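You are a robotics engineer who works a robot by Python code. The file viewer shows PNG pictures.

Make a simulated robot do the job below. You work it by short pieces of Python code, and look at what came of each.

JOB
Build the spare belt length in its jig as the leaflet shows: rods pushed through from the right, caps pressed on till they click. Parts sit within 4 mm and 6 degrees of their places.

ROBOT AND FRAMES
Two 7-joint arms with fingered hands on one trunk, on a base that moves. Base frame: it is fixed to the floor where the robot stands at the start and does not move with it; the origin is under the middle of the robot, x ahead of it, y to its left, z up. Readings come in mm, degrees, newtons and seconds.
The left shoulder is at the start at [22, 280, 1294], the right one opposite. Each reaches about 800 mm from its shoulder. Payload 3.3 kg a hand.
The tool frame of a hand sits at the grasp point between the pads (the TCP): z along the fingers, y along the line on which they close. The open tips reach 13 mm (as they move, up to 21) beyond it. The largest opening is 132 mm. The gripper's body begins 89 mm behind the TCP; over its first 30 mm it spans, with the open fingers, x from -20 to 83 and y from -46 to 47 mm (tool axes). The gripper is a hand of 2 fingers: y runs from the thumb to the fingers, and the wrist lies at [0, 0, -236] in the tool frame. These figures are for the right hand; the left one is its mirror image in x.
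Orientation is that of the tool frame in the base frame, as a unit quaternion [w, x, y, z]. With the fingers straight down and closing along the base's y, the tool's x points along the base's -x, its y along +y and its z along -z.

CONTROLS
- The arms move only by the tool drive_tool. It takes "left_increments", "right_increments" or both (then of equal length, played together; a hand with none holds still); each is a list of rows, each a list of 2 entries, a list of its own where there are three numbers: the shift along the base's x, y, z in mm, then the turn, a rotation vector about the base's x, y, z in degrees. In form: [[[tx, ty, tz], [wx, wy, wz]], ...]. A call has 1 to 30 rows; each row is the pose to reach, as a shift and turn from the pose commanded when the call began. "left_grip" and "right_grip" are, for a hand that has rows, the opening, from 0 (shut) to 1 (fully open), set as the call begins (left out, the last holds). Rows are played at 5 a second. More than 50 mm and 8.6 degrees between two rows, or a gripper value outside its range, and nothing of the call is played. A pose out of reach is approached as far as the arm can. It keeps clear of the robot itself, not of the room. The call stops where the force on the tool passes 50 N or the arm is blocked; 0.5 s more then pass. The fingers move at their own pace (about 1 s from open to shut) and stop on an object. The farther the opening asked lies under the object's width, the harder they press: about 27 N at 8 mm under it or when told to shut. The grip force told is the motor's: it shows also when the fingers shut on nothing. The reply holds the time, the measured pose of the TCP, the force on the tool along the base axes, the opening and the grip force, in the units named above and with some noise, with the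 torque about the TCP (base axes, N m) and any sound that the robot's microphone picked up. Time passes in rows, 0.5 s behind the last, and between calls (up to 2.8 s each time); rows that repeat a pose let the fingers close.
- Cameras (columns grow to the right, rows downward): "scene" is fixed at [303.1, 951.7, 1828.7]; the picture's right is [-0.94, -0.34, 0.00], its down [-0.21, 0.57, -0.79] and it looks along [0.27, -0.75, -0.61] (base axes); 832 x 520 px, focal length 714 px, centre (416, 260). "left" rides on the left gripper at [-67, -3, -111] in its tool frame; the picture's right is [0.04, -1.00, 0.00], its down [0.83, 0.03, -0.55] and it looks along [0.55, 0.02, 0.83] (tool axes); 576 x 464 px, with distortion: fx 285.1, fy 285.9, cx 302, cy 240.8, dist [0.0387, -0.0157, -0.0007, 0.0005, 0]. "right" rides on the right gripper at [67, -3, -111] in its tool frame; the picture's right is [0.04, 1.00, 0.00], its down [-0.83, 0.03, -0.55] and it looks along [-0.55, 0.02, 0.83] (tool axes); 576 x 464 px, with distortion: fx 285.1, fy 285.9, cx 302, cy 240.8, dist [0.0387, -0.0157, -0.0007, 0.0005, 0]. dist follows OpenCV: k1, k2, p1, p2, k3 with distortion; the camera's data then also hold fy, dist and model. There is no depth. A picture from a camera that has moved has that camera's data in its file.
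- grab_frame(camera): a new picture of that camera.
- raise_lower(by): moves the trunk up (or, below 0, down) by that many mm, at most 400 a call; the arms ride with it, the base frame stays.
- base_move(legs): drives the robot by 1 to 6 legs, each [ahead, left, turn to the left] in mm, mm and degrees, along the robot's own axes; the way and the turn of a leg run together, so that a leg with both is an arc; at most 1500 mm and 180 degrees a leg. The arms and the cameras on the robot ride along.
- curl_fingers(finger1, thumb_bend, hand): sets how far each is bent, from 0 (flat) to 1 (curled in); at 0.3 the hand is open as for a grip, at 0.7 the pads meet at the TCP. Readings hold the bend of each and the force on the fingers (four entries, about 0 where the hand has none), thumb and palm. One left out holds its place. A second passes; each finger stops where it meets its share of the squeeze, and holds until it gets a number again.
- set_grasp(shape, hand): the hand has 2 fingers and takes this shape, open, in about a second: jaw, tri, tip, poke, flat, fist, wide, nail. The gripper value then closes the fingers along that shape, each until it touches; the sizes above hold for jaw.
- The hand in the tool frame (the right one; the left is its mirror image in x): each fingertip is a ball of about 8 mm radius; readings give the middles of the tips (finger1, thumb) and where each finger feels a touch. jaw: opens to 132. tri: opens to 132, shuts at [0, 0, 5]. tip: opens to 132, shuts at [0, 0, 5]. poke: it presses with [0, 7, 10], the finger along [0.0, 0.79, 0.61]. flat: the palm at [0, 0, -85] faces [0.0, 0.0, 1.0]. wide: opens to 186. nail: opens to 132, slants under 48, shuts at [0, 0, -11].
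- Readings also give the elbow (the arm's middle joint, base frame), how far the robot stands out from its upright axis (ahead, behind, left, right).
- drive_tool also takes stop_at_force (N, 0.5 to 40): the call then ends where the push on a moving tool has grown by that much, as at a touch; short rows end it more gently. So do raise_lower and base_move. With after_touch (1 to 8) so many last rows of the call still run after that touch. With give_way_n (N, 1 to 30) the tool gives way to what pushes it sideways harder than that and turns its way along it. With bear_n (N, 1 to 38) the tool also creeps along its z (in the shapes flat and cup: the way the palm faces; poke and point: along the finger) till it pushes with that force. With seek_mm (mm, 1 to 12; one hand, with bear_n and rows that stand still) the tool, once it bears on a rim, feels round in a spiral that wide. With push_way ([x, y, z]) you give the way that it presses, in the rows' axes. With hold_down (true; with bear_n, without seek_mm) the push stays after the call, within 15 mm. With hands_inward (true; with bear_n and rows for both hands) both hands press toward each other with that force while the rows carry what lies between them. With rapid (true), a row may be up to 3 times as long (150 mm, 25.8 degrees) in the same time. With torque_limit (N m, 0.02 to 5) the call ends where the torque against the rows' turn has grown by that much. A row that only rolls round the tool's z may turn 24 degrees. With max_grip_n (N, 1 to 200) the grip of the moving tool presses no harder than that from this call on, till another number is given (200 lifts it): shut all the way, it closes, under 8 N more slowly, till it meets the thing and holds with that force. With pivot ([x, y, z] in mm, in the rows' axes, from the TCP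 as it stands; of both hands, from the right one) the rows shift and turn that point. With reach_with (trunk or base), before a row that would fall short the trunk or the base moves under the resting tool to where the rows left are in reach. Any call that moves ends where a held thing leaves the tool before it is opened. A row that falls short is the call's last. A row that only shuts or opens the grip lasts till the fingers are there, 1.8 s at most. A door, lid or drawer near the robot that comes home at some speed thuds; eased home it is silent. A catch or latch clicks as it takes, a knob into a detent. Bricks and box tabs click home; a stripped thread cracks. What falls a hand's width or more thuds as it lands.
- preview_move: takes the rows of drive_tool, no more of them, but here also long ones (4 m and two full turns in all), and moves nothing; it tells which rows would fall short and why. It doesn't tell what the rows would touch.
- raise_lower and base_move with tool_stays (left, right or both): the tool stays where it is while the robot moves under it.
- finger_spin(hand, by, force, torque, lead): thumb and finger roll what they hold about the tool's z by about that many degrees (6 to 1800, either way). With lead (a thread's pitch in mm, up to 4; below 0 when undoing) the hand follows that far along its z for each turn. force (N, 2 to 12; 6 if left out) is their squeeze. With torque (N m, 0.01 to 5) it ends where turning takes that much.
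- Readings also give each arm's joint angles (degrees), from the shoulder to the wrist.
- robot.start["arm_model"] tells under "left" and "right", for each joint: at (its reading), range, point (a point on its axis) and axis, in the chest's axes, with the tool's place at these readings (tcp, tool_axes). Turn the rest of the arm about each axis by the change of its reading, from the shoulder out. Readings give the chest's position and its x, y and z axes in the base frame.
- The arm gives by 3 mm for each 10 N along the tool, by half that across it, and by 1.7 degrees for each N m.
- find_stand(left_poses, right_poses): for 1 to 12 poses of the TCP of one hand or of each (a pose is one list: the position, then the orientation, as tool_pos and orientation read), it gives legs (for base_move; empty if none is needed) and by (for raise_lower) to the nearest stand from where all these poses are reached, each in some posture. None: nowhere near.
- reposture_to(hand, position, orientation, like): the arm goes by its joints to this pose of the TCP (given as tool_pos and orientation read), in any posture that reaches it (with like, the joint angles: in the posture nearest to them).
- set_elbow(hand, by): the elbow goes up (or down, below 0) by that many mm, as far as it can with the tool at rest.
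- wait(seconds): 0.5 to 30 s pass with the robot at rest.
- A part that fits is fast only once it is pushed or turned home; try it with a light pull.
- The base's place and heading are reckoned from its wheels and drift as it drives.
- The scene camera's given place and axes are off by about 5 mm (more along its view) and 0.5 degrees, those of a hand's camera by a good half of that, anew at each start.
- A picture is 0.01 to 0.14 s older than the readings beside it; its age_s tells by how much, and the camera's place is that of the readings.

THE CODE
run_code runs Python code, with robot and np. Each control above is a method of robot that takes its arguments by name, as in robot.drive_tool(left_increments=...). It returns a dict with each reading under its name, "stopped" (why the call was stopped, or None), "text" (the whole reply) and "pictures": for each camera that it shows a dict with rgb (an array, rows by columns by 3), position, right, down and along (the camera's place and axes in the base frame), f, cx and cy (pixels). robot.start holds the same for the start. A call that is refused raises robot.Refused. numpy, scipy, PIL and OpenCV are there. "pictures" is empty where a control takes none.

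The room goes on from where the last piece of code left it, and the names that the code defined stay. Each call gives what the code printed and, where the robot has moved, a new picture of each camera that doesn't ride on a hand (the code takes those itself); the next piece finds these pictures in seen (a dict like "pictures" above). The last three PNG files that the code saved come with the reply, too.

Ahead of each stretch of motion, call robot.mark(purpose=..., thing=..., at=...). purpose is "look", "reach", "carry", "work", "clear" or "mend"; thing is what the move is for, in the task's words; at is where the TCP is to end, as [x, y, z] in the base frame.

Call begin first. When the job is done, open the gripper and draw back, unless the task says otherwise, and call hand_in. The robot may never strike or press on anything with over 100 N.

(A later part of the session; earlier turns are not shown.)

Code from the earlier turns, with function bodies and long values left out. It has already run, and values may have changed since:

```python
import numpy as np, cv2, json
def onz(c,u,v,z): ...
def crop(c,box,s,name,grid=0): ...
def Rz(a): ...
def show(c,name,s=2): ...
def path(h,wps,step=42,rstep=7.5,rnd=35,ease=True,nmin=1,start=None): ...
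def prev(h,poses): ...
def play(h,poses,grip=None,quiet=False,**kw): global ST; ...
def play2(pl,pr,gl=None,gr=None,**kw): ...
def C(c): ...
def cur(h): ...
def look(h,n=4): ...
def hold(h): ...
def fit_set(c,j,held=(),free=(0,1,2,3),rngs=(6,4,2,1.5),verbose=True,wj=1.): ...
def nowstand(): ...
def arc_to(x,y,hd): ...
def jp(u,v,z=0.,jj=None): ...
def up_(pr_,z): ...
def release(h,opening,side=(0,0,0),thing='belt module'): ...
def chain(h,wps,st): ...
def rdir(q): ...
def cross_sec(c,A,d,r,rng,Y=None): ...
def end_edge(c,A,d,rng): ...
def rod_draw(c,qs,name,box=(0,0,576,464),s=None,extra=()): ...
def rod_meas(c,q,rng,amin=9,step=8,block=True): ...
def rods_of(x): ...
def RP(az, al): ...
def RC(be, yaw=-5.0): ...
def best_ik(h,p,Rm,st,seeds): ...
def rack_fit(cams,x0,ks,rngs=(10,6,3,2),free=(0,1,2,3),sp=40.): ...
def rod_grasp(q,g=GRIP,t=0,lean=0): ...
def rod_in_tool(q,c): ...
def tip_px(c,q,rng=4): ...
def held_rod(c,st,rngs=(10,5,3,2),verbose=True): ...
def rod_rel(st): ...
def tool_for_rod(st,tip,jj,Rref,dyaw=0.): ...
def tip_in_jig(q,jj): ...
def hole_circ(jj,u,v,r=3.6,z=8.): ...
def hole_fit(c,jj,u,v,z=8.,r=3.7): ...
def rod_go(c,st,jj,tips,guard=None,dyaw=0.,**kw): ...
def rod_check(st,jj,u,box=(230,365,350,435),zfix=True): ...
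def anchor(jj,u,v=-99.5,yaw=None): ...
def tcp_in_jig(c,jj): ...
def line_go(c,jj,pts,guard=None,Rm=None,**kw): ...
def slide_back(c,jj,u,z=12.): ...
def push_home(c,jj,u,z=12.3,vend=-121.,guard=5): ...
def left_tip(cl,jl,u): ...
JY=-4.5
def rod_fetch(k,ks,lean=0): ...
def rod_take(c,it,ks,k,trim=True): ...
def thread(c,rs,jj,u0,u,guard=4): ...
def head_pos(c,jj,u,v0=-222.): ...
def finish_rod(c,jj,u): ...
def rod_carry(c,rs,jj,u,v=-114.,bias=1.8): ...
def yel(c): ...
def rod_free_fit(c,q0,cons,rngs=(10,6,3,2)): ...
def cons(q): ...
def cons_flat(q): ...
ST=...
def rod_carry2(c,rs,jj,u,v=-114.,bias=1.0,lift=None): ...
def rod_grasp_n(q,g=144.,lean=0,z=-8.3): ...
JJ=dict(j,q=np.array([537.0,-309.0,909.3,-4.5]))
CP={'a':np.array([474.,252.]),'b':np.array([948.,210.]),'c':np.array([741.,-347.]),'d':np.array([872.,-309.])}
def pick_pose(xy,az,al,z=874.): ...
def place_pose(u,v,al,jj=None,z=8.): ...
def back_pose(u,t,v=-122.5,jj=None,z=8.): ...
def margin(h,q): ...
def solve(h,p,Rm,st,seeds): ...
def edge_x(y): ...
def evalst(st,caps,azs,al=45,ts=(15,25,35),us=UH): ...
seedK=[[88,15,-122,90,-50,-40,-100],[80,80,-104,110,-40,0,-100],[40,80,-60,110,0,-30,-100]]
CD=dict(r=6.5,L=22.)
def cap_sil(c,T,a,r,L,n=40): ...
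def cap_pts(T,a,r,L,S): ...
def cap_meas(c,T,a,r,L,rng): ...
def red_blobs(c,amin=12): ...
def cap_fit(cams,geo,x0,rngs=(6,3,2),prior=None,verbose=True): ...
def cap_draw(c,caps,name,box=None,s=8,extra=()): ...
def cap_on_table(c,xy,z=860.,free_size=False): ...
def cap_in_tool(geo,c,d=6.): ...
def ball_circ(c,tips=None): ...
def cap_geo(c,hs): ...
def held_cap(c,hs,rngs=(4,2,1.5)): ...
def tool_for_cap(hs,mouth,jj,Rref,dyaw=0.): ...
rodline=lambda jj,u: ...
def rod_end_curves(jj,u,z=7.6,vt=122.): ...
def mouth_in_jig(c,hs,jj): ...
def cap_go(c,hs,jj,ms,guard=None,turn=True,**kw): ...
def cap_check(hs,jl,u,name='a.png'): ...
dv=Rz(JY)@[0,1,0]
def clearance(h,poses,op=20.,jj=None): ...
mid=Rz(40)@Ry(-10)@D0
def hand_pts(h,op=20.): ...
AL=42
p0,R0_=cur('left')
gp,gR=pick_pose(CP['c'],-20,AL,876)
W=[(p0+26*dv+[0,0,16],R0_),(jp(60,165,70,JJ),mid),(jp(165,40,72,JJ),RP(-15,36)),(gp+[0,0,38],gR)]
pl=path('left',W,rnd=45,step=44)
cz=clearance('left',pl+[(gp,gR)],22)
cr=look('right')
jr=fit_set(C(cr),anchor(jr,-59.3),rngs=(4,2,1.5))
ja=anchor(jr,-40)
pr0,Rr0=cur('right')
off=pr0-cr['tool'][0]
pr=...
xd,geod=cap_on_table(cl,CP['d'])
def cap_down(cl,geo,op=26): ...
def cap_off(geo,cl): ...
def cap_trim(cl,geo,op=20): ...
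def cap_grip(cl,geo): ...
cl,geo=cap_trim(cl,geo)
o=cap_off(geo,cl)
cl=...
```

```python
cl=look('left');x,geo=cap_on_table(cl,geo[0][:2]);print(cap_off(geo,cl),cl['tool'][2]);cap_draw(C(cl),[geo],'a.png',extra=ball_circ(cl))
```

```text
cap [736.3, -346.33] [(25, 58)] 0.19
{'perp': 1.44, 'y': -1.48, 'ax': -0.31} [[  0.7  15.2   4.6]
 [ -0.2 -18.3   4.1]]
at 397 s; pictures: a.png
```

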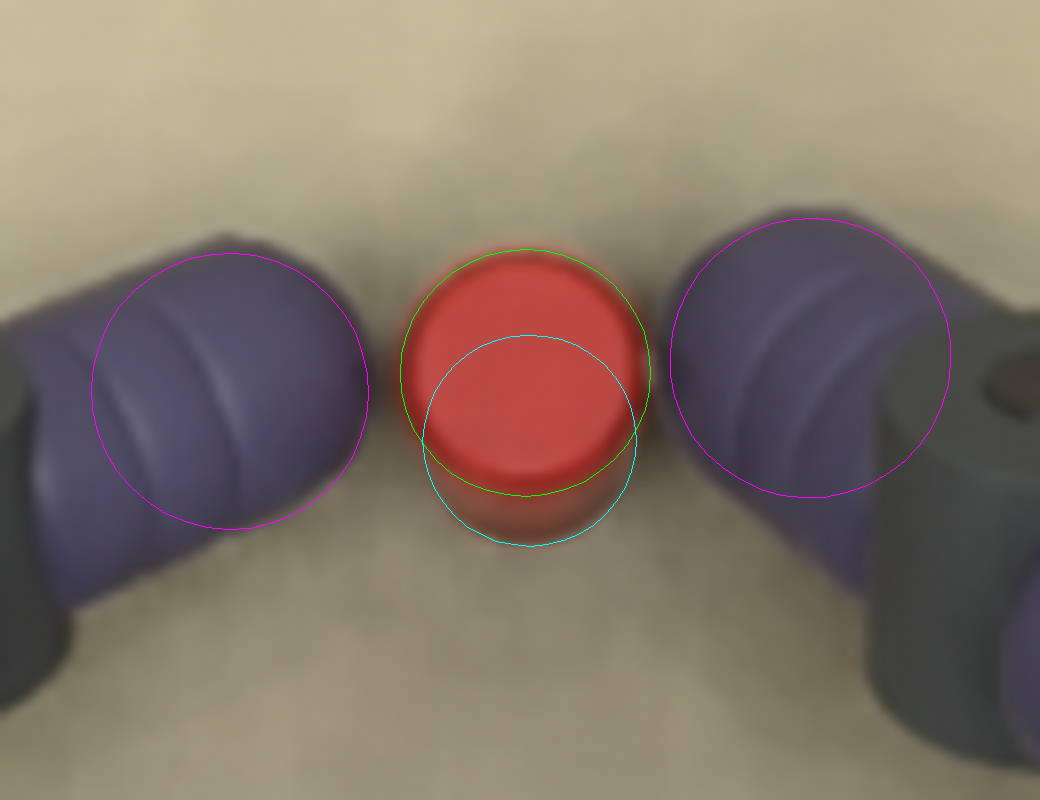

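```python
p,Rm,_=cl['tool'];p0,R0_=cur('left');ep=Rm@np.cross([0,1.,0],Rm.T@geo[1]);dl=ep*1.1;dl[2]=0;print(dl)
play('left',[(p0+dl,R0_)]*1)
cl=look('left');x,geo=cap_on_table(cl,geo[0][:2]);o=cap_off(geo,cl);print(o)
if -.8<o['perp']<1.15 and -2.5<o['y']<1.5:cl,hs=cap_grip(cl,geo);print(hs)
```

```text
[-1.03  0.38  0.  ]
stopped=None t=397.7 base=[216.1, -480.1, 12.8]
 left: pos=[735.8, -341.8, 880.1] q=[0.353, 0.161, 0.92, -0.063] F=[-0.1, -0.5, -0.8] M=[-0.02, 0.0, -0.01] w=19.1 gf=0.0 j=[89.8, 6.6, -122.8, 82.0, -25.0, -24.8, -142.7]
cap [736.88, -345.11] [(35, 58)] 0.2
{'perp': 1.16, 'y': -0.99, 'ax': -1.77}
at 398 s; pictures: scene
```

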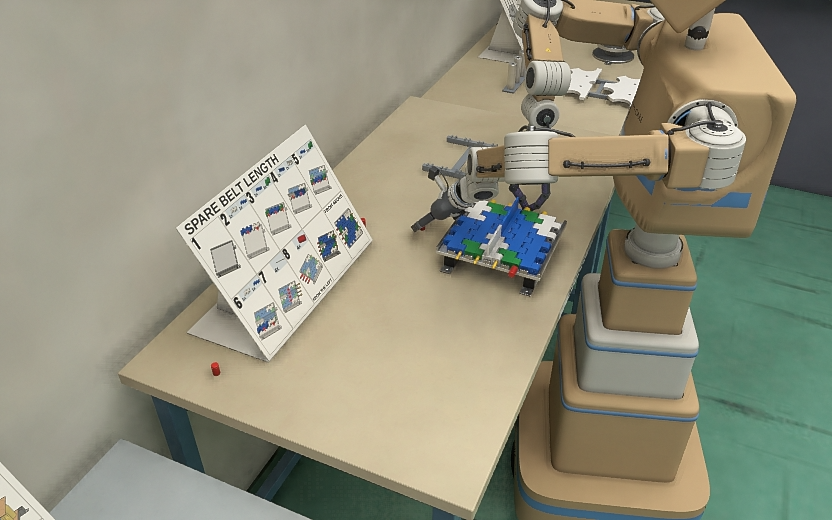

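```python
cl,hs0=cap_grip(cl,geo);print(hs0)
def cap_norm(hs,cl,axs=None):
    """slide the grip point along the camera's ray so that it lies level with the fingertips"""
    p,Rm,_=cl['tool'];o=Rm.T@(C(cl)['position']-p);w=hs['G']-o;t=((np.array([0,-.5,4.6])-o)@hs['a']+(axs or 0))/(w@hs['a']);return dict(hs,G=o+t*w)
hs0=cap_norm(hs0,cl,-.3);print(hs0)
p0,R0_=cur('left');tp,tR=place_pose(-19.2,118,AL)
if min(ST['left_finger forces'][0],ST['left_finger forces'][4])>8:
    robot.mark(purpose='carry',thing='red cap',at=tp.tolist())
    r=play('left',[(p0+[0,0,z],R0_) for z in (6,20,40)]);print(ST['left_finger forces'],ST.get('left_touch'))
    cl=look('left');hs=held_cap(cl,hs0);print(hs);cap_draw(C(cl),[cap_geo(cl,hs0)],'b.png')
```

```text
stopped=None t=398.8 base=[216.1, -480.1, 12.8]
 left: pos=[735.9, -341.5, 880.5] q=[0.353, 0.16, 0.92, -0.062] F=[-0.7, 0.4, -0.2] M=[-0.04, 0.0, 0.0] w=8.3 gf=16.2 j=[89.8, 6.7, -122.8, 82.0, -25.0, -24.8, -142.6]
[14.1, 0.0, 0.0, 0.0, 14.1, 0.0] [[0.3, 6.8, 4.7], [0.8, -6.0, 4.2]]
cap [737.12, -343.3] [(13, 58)] 0.35
{'perp': 1.62, 'y': 0.47, 'ax': -1.38}
{'G': array([ 0.29, -0.03,  2.49]), 'a': array([0.67, 0.  , 0.74]), 'd': 6.0}
{'G': array([ 0.85, -0.01,  3.44]), 'a': array([0.67, 0.  , 0.74]), 'd': 6.0}
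stopped=None t=399.8 base=[216.1, -480.1, 12.8]
 left: pos=[734.3, -340.9, 920.1] q=[0.353, 0.161, 0.92, -0.063] F=[0.1, 0.6, 0.4] M=[-0.01, 0.0, 0.01] w=8.3 gf=15.9 j=[95.3, 8.8, -119.9, 87.4, -30.4, -24.0, -139.1]
[14.4, 0.0, 0.0, 0.0, 14.3, 0.1] [[0.0, 7.0, 5.1], [0.1, -5.5, 3.7]]
cap [-0.76, 0.38, -8.73, -0.7] [(15, 40)] 0.07
{'G': array([0.28, 0.36, 3.95]), 'a': array([ 0.55, -0.01,  0.84]), 'd': 6.0}
at 400 s; pictures: scene, a.png, b.png
```

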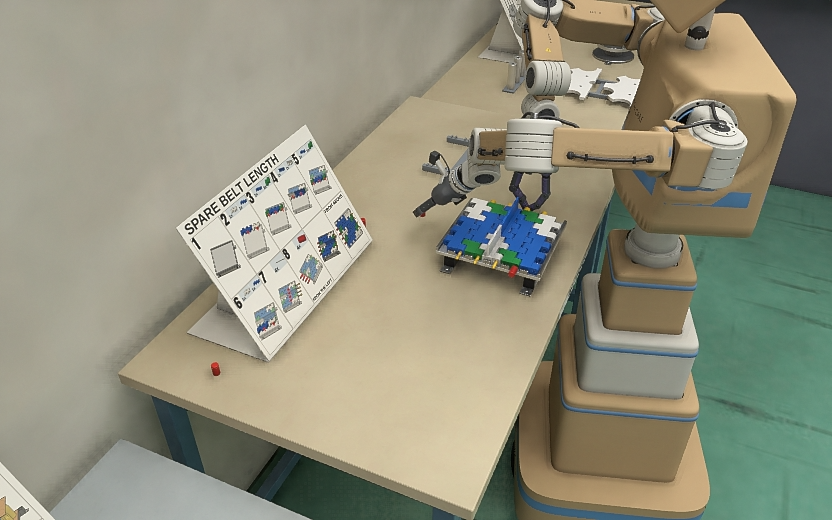

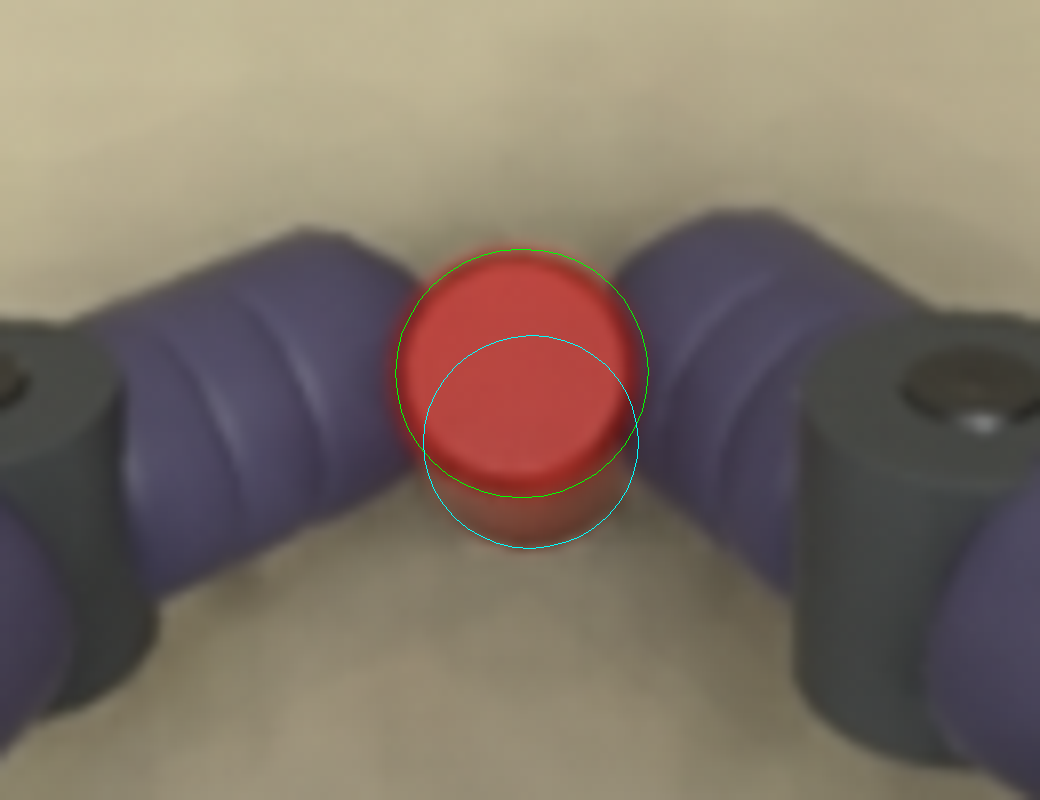

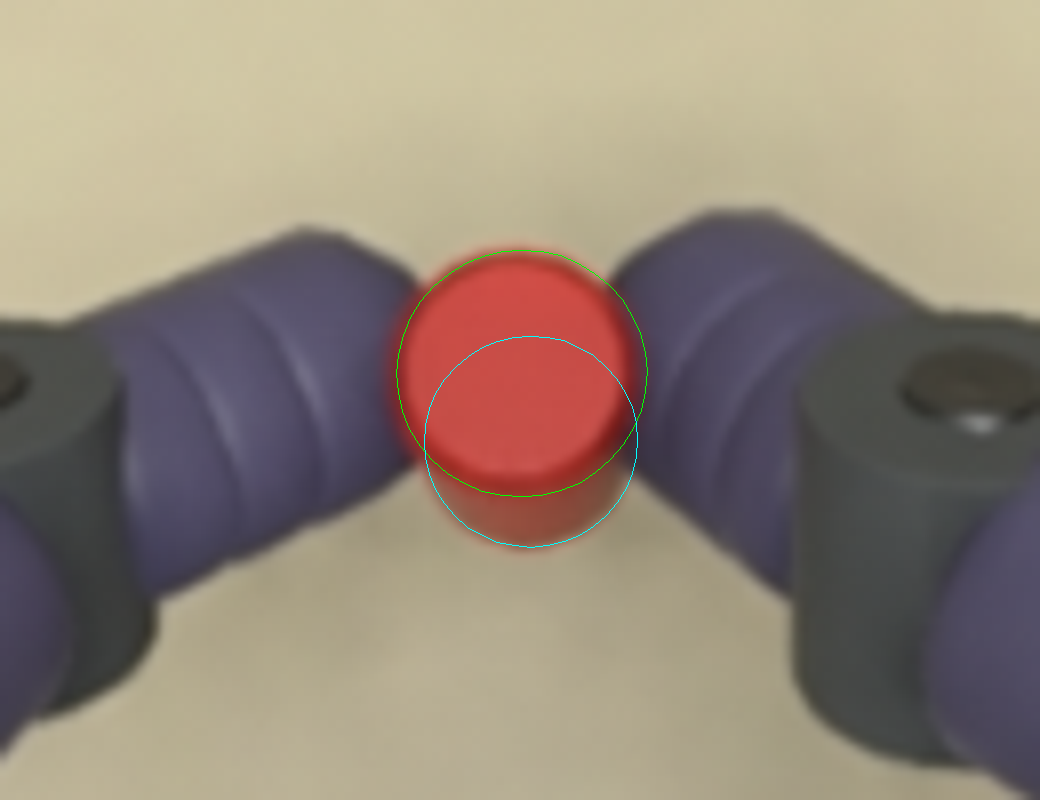

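```python
hs=dict(hs0,G=hs0['G']+[0,.2,0]);U=-19.2
JL=dict(JJ,q=np.array([536.6,-307.6,910.5,-4.55]))
tp,tR=tool_for_cap(hs,(U,142,7.7),JL,RC(90-AL,JY));p0,R0_=cur('left')
W=[(jp(165,40,76,JJ),RP(-15,36)),(jp(70,172,70,JJ),mid),(tp+24*dv+[0,0,10],tR),(tp+4*dv,tR)]
pl=path('left',W,rnd=45,step=44)+[(tp,tR)];t=prev('left',pl+[(tp-45*dv,tR)]).split('\n')[0];print(len(pl),t);cz=clearance('left',pl,10);print(cz.T)
capc=lambda pl,hs:[int(np.linalg.norm(np.maximum(np.array([abs(X[0])-115,abs(X[1])-125,X[2]-(47 if abs(X[0])<15 else 17)]),0))-7) for X in [(p+Rm@(hs['G']+16*hs['a'])-JJ['q'][:3])@Rz(JY) for p,Rm in pl]]
print(capc(pl,hs))
cr=look('right');jr=fit_set(C(cr),anchor(jr,U),rngs=(5,3,2,1.5));ja=anchor(jr,U);print(tcp_in_jig(cr,ja));crop(cr,(180,130,420,330),5,'b.png')
```

```text
23 every row is in reach
[[ 42  56  58  55  49  44  44  44  47  48  46  46  47  46  46  45  44  44
   44  44  42  28  24]
 [122 142 161 173 182 191 200 208 217 226 235 239 243 247 250 253 256 259
  261 264 270 270 270]
 [ 65  94 107 110 111 110 109 108 107 105 101  97  93  89  85  80  75  71
   68  65  58  49  49]]
[69, 55, 47, 41, 35, 31, 30, 29, 31, 35, 38, 39, 39, 38, 37, 35, 32, 32, 32, 31, 30, 15, 11]
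set [537.0, -308.78, 909.77, -4.7] ([(22, 35), (0, 0), (8, 19), (11, 11), (0, 0), (18, 18), (35, 35), (153, 158), (2, 2), (57, 67), (97, 97), (9, 9), (9, 15)], 0.44)
[ -18.59 -126.42   10.79]
at 400 s; pictures: scene, b.png
```

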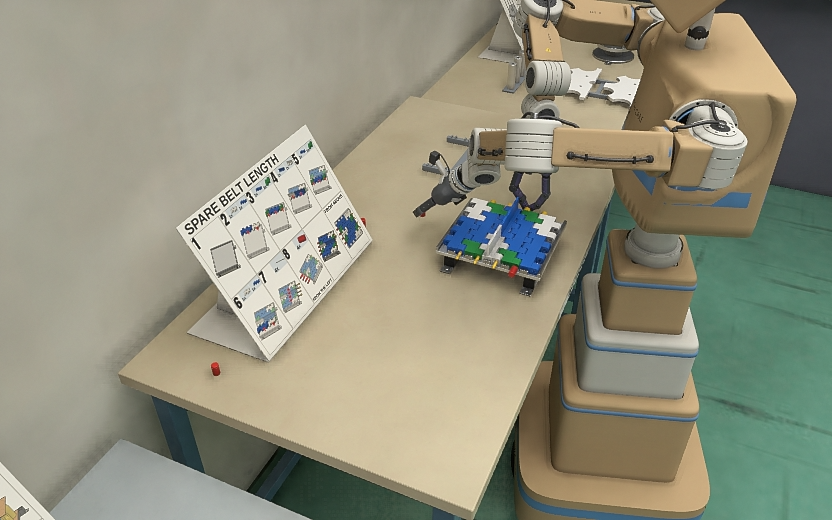

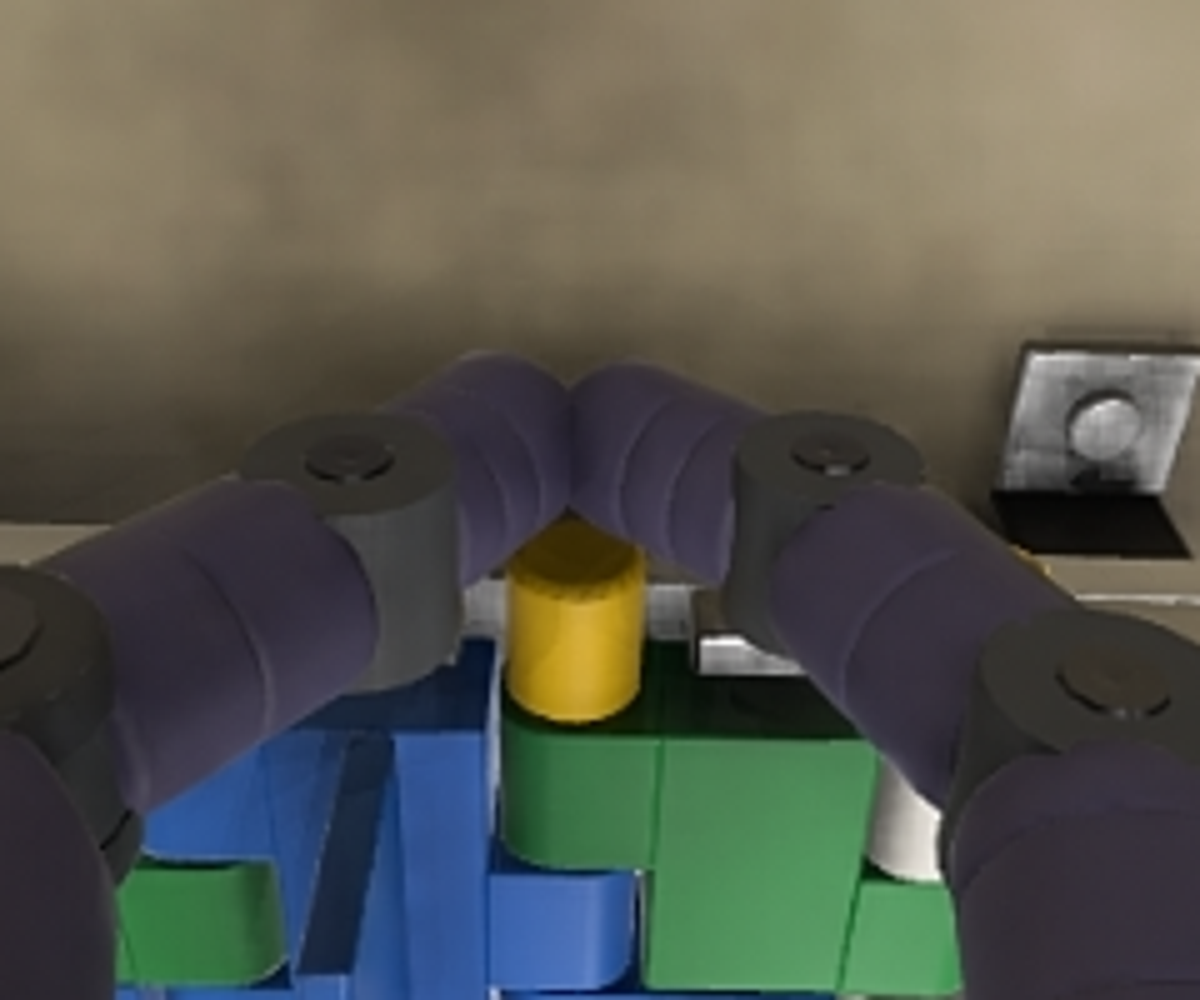

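```python
pr0,Rr0=cur('right');n=len(pl)
pr=[(pr0+dv*4.4*np.clip((i-(n-8))/5,0,1),Rr0) for i in range(n)]
r=play2(pl,pr);print(ST['left_finger forces'],ST.get('left_touch'))
cl,jl=cap_check(hs,JL,U)
cr=look('right');crop(cr,(180,130,420,330),5,'b.png')
```

```text
stopped=None t=404.9 base=[216.1, -480.1, 12.8]
 left: pos=[530.8, -145.4, 920.4] q=[-0.297, -0.621, 0.67, -0.277] F=[-0.7, 0.0, -0.4] M=[-0.02, 0.0, -0.01] w=8.3 gf=16.4 j=[84.4, 48.6, -103.1, 74.4, -61.3, 47.6, -76.5]
 right: pos=[507.9, -429.2, 921.6] q=[0.006, -0.68, 0.734, 0.006] F=[0.9, -0.1, 0.3] M=[0.03, 0.01, 0.01] w=0.0 gf=3.5 j=[102.6, -7.2, -106.9, 101.7, -68.8, 7.0, 36.1]
[14.2, 0.0, 0.1, 0.0, 14.3, 0.0] [[-0.3, 5.9, 5.1], [-0.3, -5.8, 4.1]]
jig [ 537.38 -307.33  911.24   -4.69] mouth [-20.59 140.14   7.23   0.22  -0.1 ]
at 405 s; pictures: scene, a.png, b.png
```

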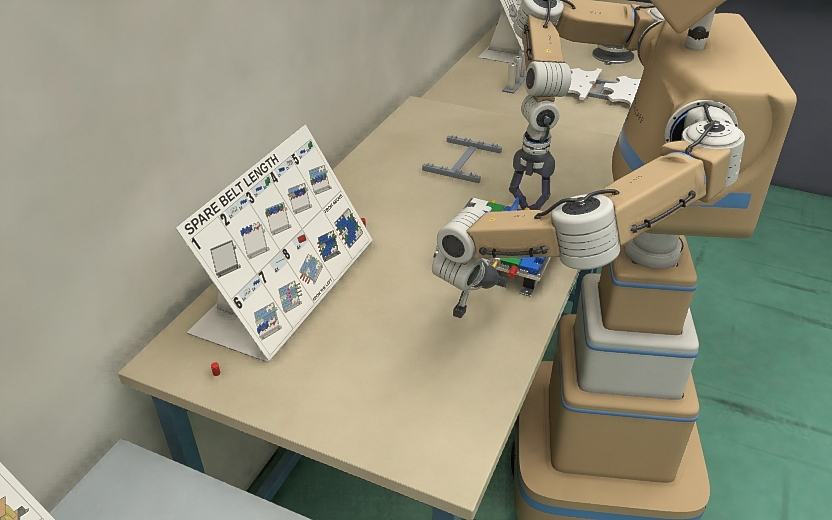

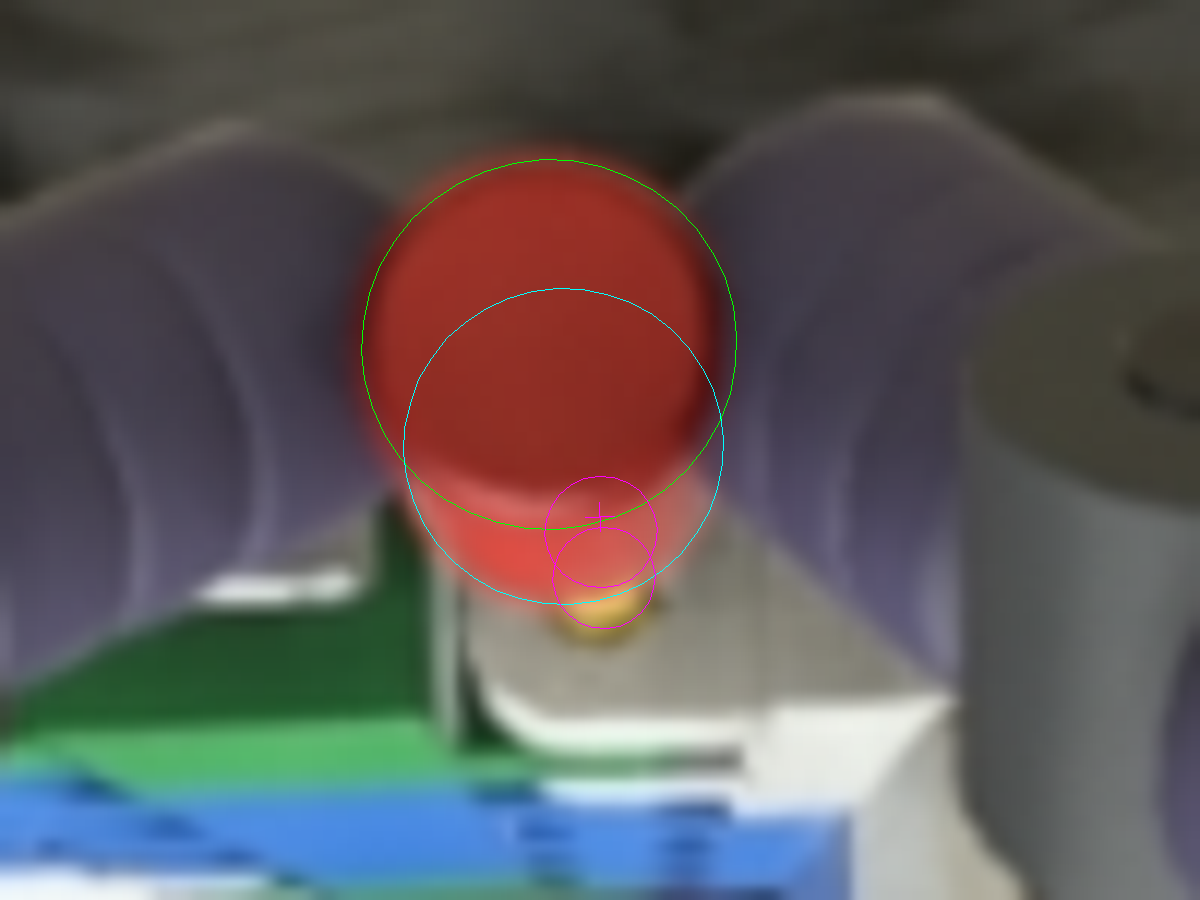

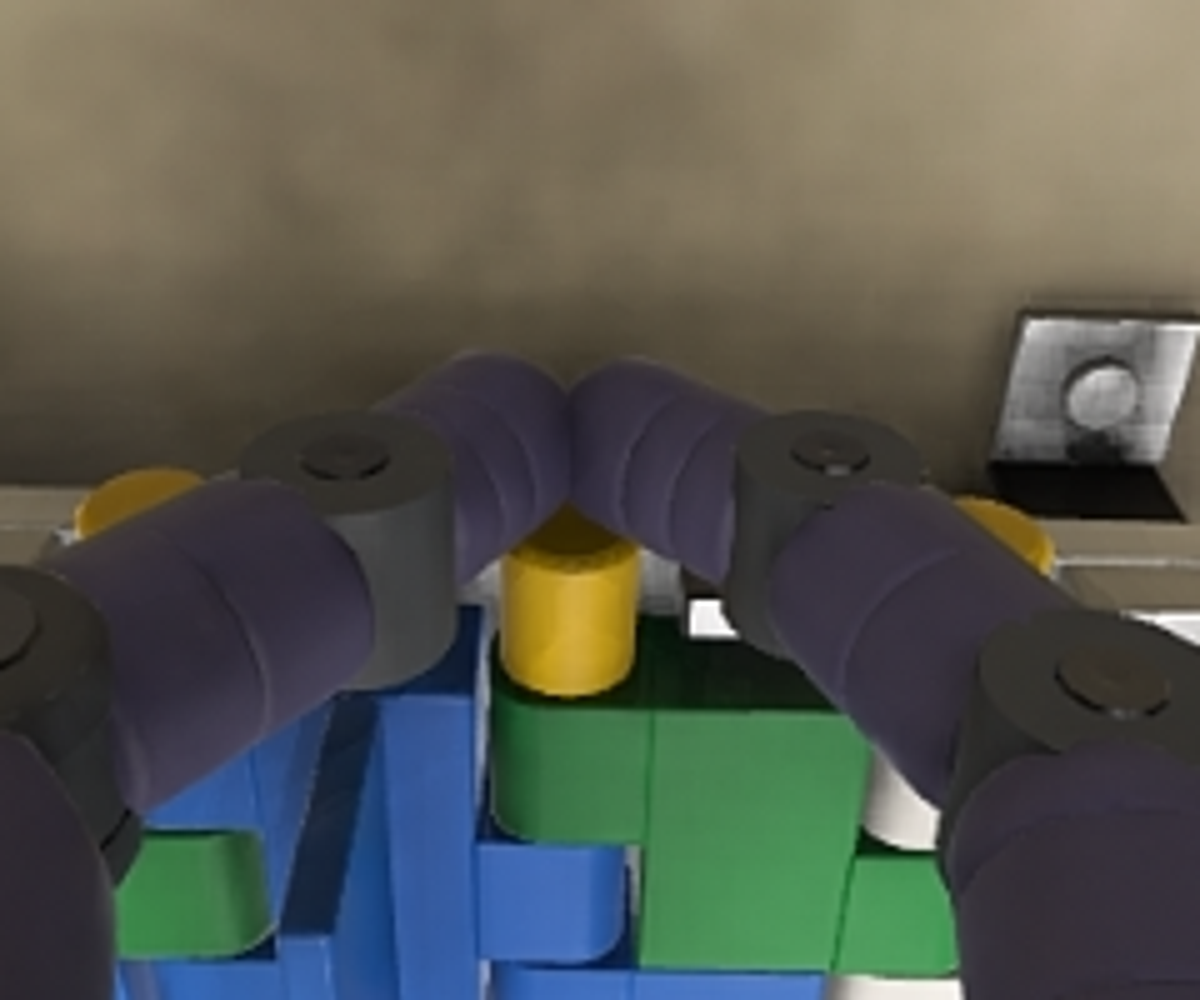

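```python
def cap_poses(c,hs,jj,ms):
    p,Rm,_=c['tool'];p0,R0_=cur('left');return [(jp(*m,jj=jj)-Rm@(hs['G']+(CD['L']-hs['d'])*hs['a'])-p+p0,R0_) for m in ms]
ja=anchor(jl,U,v=110)
robot.mark(purpose='work',thing='red cap',at=tool_for_cap(hs,(U,101,7.7),jl,RC(90-AL,JY))[0].tolist())
pl=cap_poses(cl,hs,ja,[(-20.0,136,7.5),(-19.6,130,7.7),(-19.5,126.5,7.7),(-19.5,125,7.7)]);pr0,Rr0=cur('right')
r=play2(pl,[(pr0+dv*d,Rr0) for d in (.8,1.5,2.,2.3)])
cl,jl=cap_check(hs,ja,U)
```

```text
stopped=None t=406.2 base=[216.1, -480.1, 12.8]
 left: pos=[531.4, -162.8, 920.5] q=[-0.298, -0.621, 0.67, -0.277] F=[0.1, 0.4, 0.9] M=[-0.04, -0.01, 0.03] w=8.3 gf=16.2 j=[83.2, 48.5, -100.7, 77.5, -60.1, 45.0, -73.1]
 right: pos=[506.4, -427.3, 920.7] q=[0.005, -0.679, 0.734, 0.006] F=[-0.5, -3.5, 0.1] M=[-0.02, 0.01, -0.02] w=0.0 gf=5.7 j=[102.6, -7.8, -106.8, 101.1, -69.0, 7.2, 36.2]
jig [ 537.07 -307.91  909.94   -4.61] mouth [-17.44 124.51   8.21   0.01  -0.19]
at 406 s; pictures: scene, a.png
```

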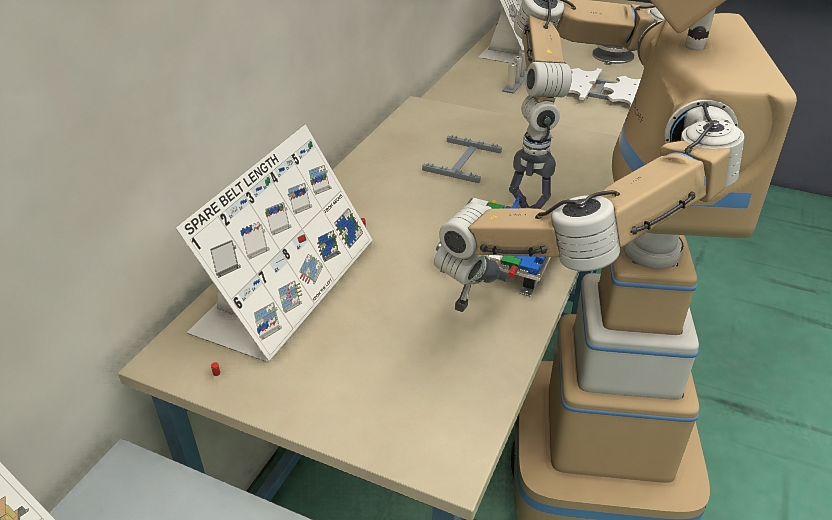

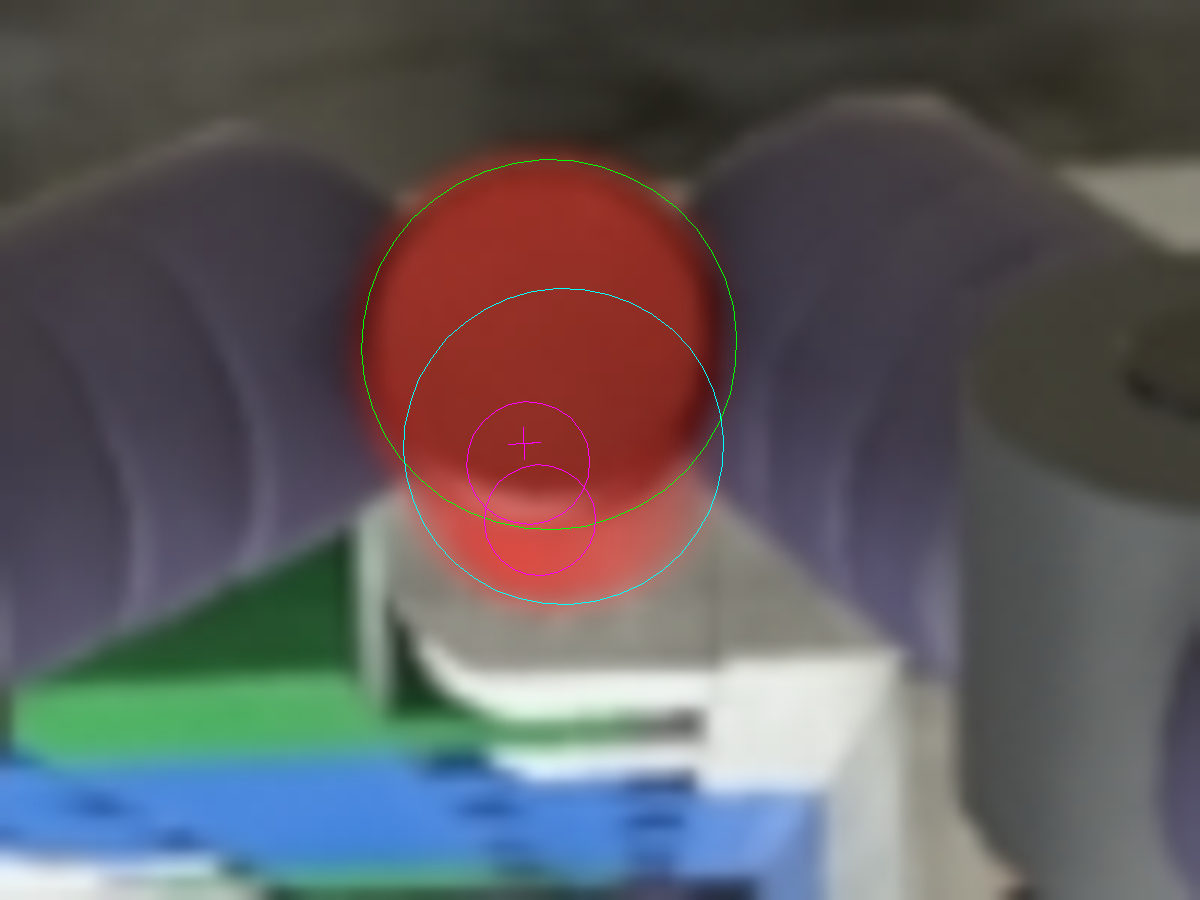

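```python
ja=anchor(jl,U,v=110)
r=cap_go(cl,hs,ja,[(-18.2,123.5,8.1),(-18.3,122,8.),(-18.3,120,8.)],guard=3,turn=False)
cl,jl=cap_check(hs,ja,U)
```

```text
stopped=None t=407.1 base=[216.1, -480.1, 12.8]
 left: pos=[529.8, -166.1, 920.3] q=[-0.298, -0.621, 0.67, -0.277] F=[0.6, 0.3, 0.5] M=[-0.04, -0.04, 0.0] w=8.3 gf=15.8 j=[82.8, 48.9, -100.1, 78.7, -59.8, 44.3, -72.3]
  right F [0.7, -4.6, 0.3] [506.3, -427.3, 920.6] left fingers [14.3, 0.0, 0.1, 0.1, 14.3, 0.1] [[0.0, 6.6, 5.0], [-0.4, -5.7, 4.5]]
jig [ 537.04 -308.09  910.68   -4.85] mouth [-19.07 120.51   8.33   0.33  -0.24]
at 407 s; pictures: scene, a.png
```

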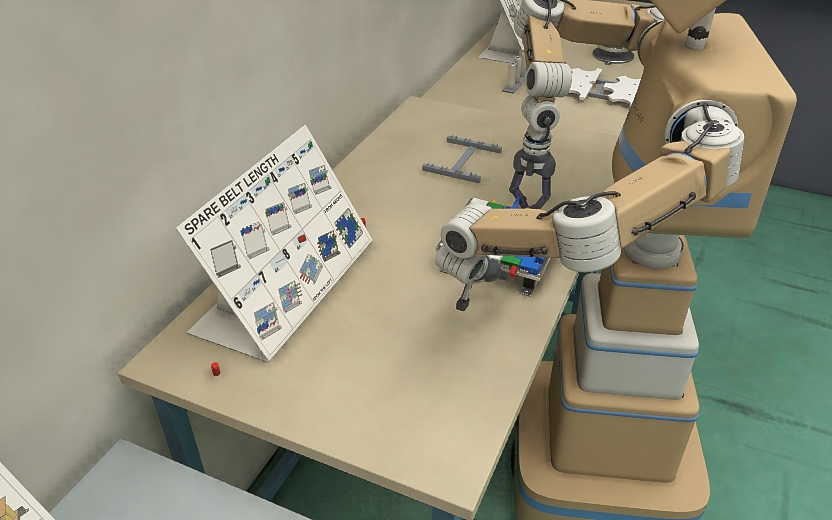

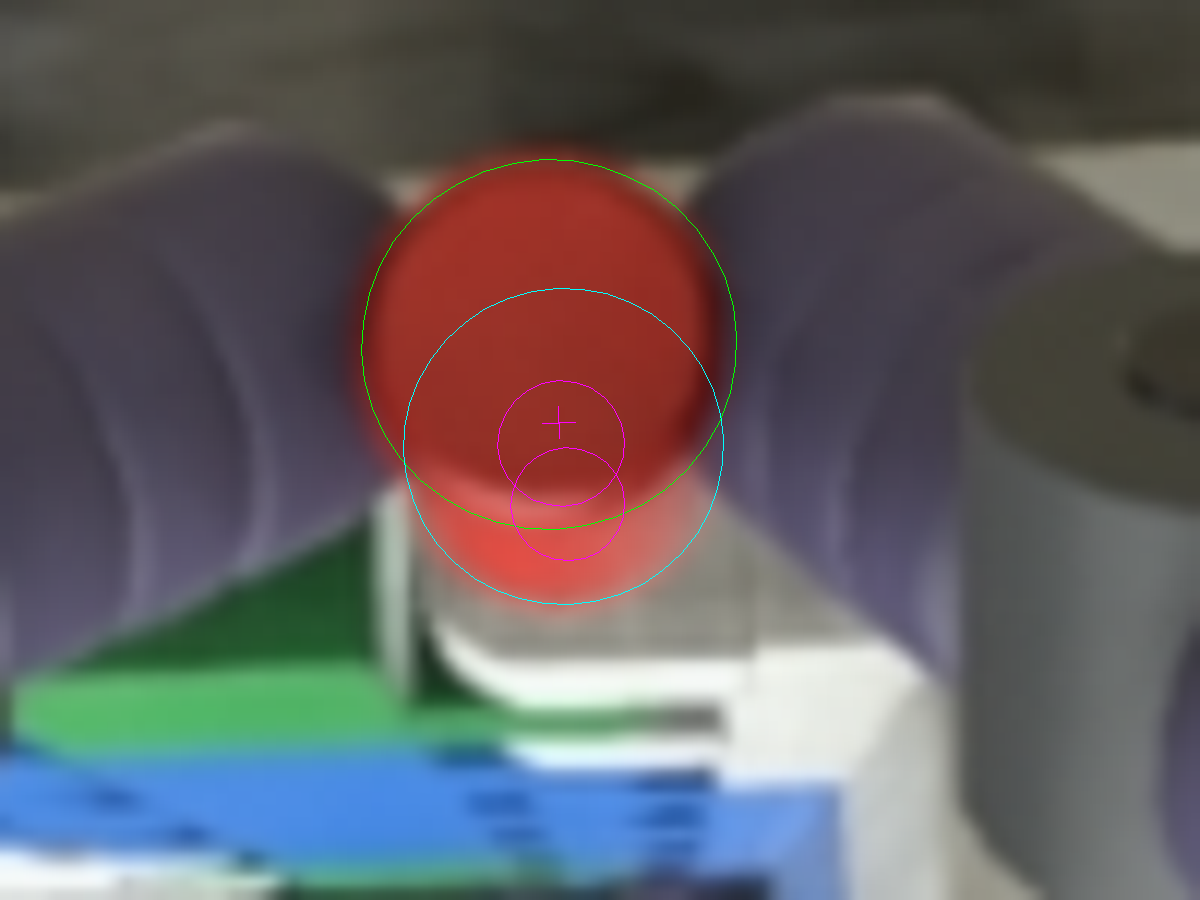

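```python
ja=anchor(jl,U,v=110)
r=cap_go(cl,hs,ja,[(-19.1,v,8.1) for v in (118,114,110,106,104,102.5,101,100,99,98.3)],guard=7,turn=False)
cl,jl=cap_check(hs,ja,U)
```

```text
stopped=None t=409.4 base=[216.1, -480.0, 12.8]
 left: pos=[529.7, -184.4, 919.1] q=[-0.298, -0.621, 0.67, -0.276] F=[0.4, 5.3, 0.4] M=[0.01, 0.01, -0.04] w=8.5 gf=16.3 j=[81.0, 48.9, -97.4, 82.8, -58.1, 40.7, -68.1]
  !! heard: snap
  right F [-1.1, -5.0, 0.2] [506.0, -427.6, 920.7] left fingers [15.8, 0.1, 0.0, 0.0, 15.3, 0.1] [[0.0, 6.6, 5.4], [0.3, -5.9, 4.3]]
jig [ 535.85 -308.85  910.84   -4.37] mouth [-17.72 101.81   6.82  -0.04  -0.3 ]
at 409 s; pictures: scene, a.png
```

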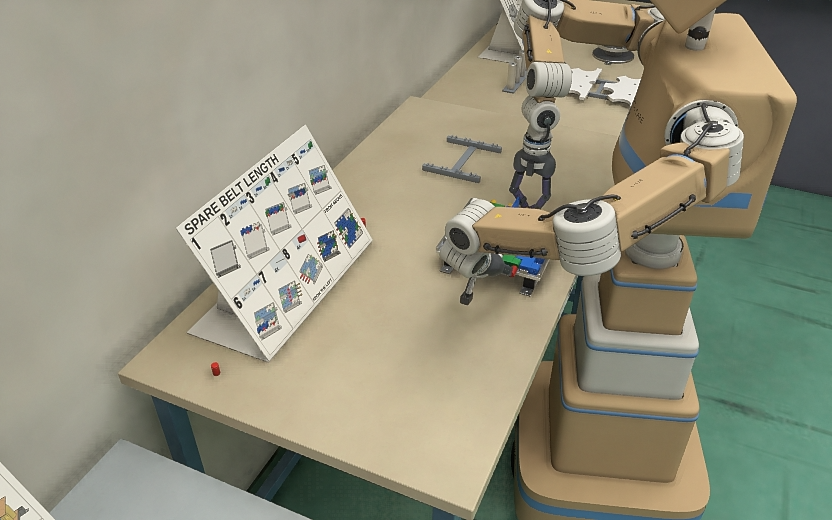

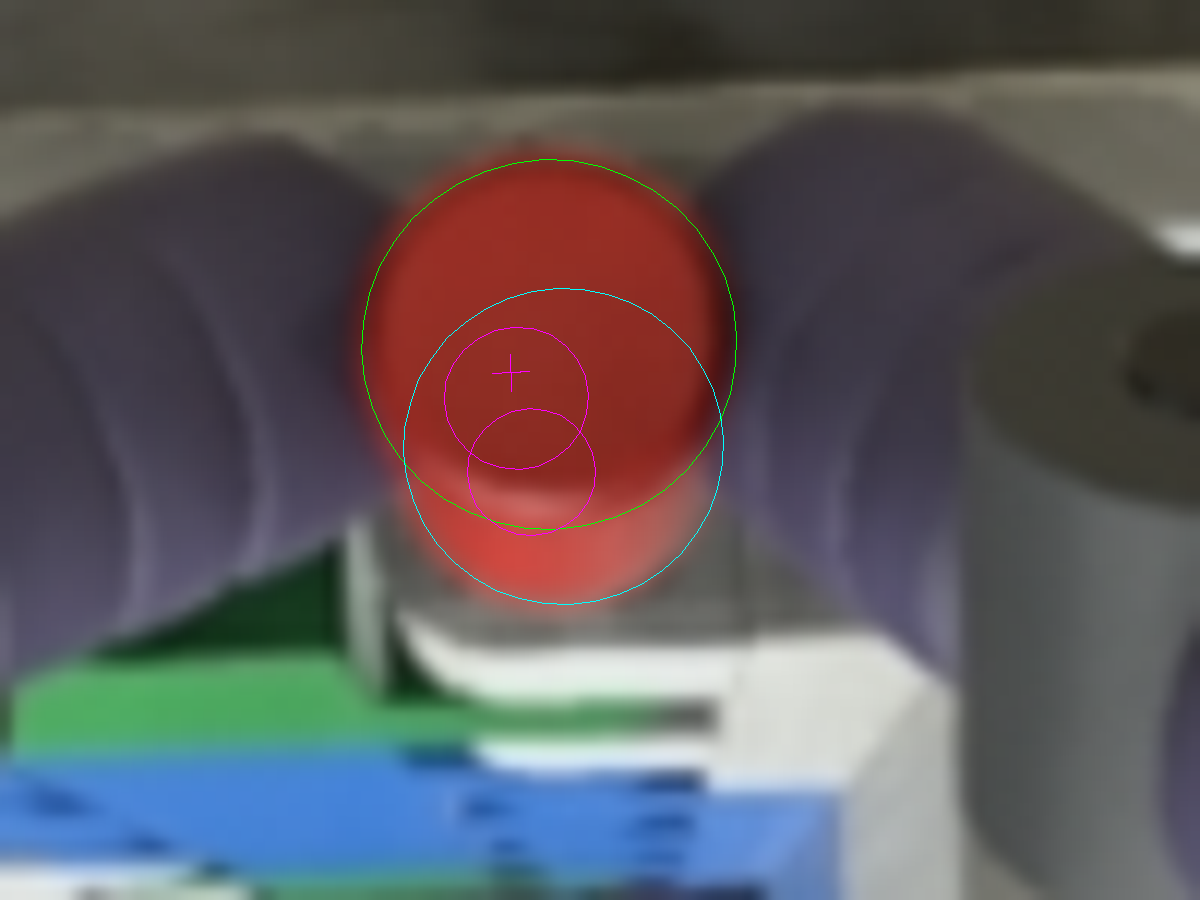

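```python
def light_pull(back=3.4):
    p0,R0_=cur('left')
    r=play('left',[(p0+d*dv,R0_) for d in (back*.55,back,back,back)]);f=r['left_mean force'][1];print('mean',r['left_mean force'],r['right_mean force'])
    if f>-.8:
        p0,R0_=cur('left')
        r=play('left',[(p0+d*dv,R0_) for d in np.arange(.3,3.7,.3)],stop_at_force=float(np.clip(f+.6,1.5,3.)));print(r['right_ft_force'],r['left_finger forces'])
    return r
r=light_pull()
cl,jl=cap_check(hs,ja,U)
```

```text
stopped=None t=410.3 base=[216.1, -480.1, 12.8]
 left: pos=[528.9, -184.2, 918.9] q=[-0.299, -0.62, 0.671, -0.277] F=[-0.1, 3.0, -0.7] M=[0.01, -0.02, -0.07] w=8.0 gf=16.1 j=[81.2, 49.1, -97.6, 82.7, -58.3, 41.1, -68.6]
mean [-0.33, 1.82, -0.08] [-0.01, -3.59, 0.34]
stopped=stopped in row 10 (left hand): the force on the tool changed by as much as was asked; the commanded pose now lies on the row's line, as far along as the tool got t=412.7 base=[216.1, -480.1, 12.8]
 left: pos=[528.9, -183.3, 919.6] q=[-0.299, -0.62, 0.671, -0.277] F=[-0.1, -1.6, -0.2] M=[0.0, -0.03, 0.01] w=7.5 gf=16.2 j=[81.2, 48.9, -97.8, 82.1, -58.4, 41.4, -69.0]
[0.1, -2.8, -0.2] [14.1, 0.0, 0.1, 0.0, 13.9, 0.1]
jig [ 536.95 -308.51  910.4    -4.48] mouth [-18.24 103.79   7.08  -0.1   -0.17]
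at 413 s; pictures: scene, a.png
```

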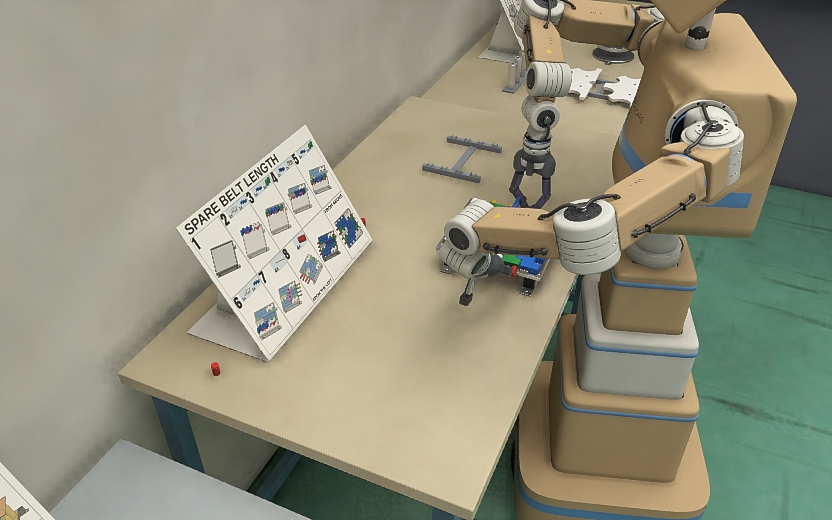

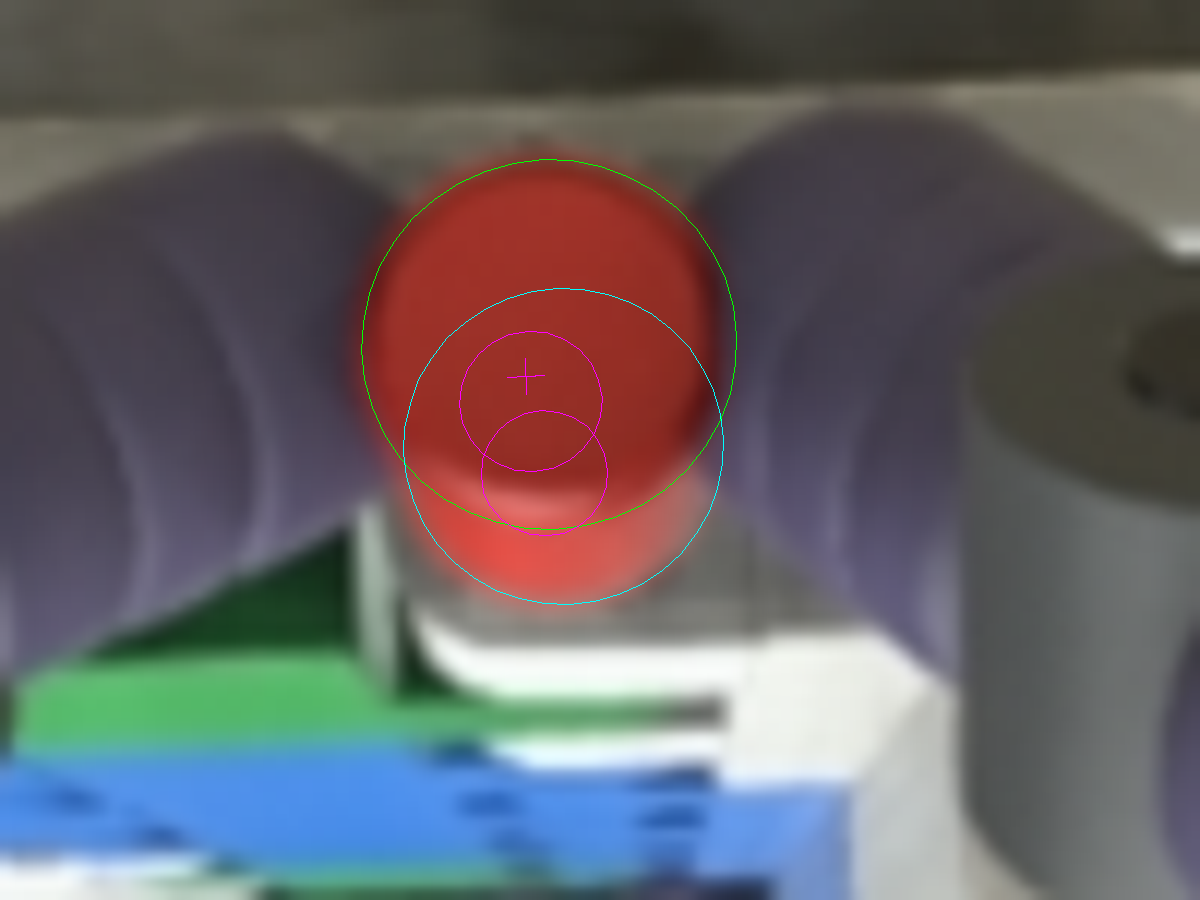

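```python
CP['d']=np.array([869.5,-305.5])
S5=(224,-445,-8,nowstand()[3])
for al in (45,38):
    print(al,[(az,clearance('left',[pick_pose(CP['d'],az,al,876)],26)[0,1],round(solve('left',*pick_pose(CP['d'],az,al,876),S5,seedK)[0])) for az in (0,10,20,30)])
gp,gR=pick_pose(CP['d'],20,45,876);tp,tR=place_pose(21,160,45)
upL=(jp(40,170,95,JJ),mid)
print(chain('left',[(jp(150,60,100,JJ),RP(10,35)),(gp+[-25,-10,45],gR),(gp,gR),(gp+[-40,-15,70],gR),(jp(165,40,85,JJ),RP(10,36)),(jp(90,172,70,JJ),mid),(tp,tR),(tp-55*dv,tR)],S5))
for t in (15,25,35):print(t,chain('right',[back_pose(21,t,-150),back_pose(21,t,-120)],S5))
print(arc_to(*S5[:3]))
```

```text
45 [(0, np.int64(-7), 35), (10, np.int64(-7), 27), (20, np.int64(-1), 26), (30, np.int64(5), 16)]
38 [(0, np.int64(-7), 32), (10, np.int64(-7), 27), (20, np.int64(-3), 23), (30, np.int64(3), 16)]
every row is in reach
15 every row is in reach
25 every row is in reach
35 every row is in reach
[9.4, 34.9, -20.8]
at 413 s; pictures: scene
```

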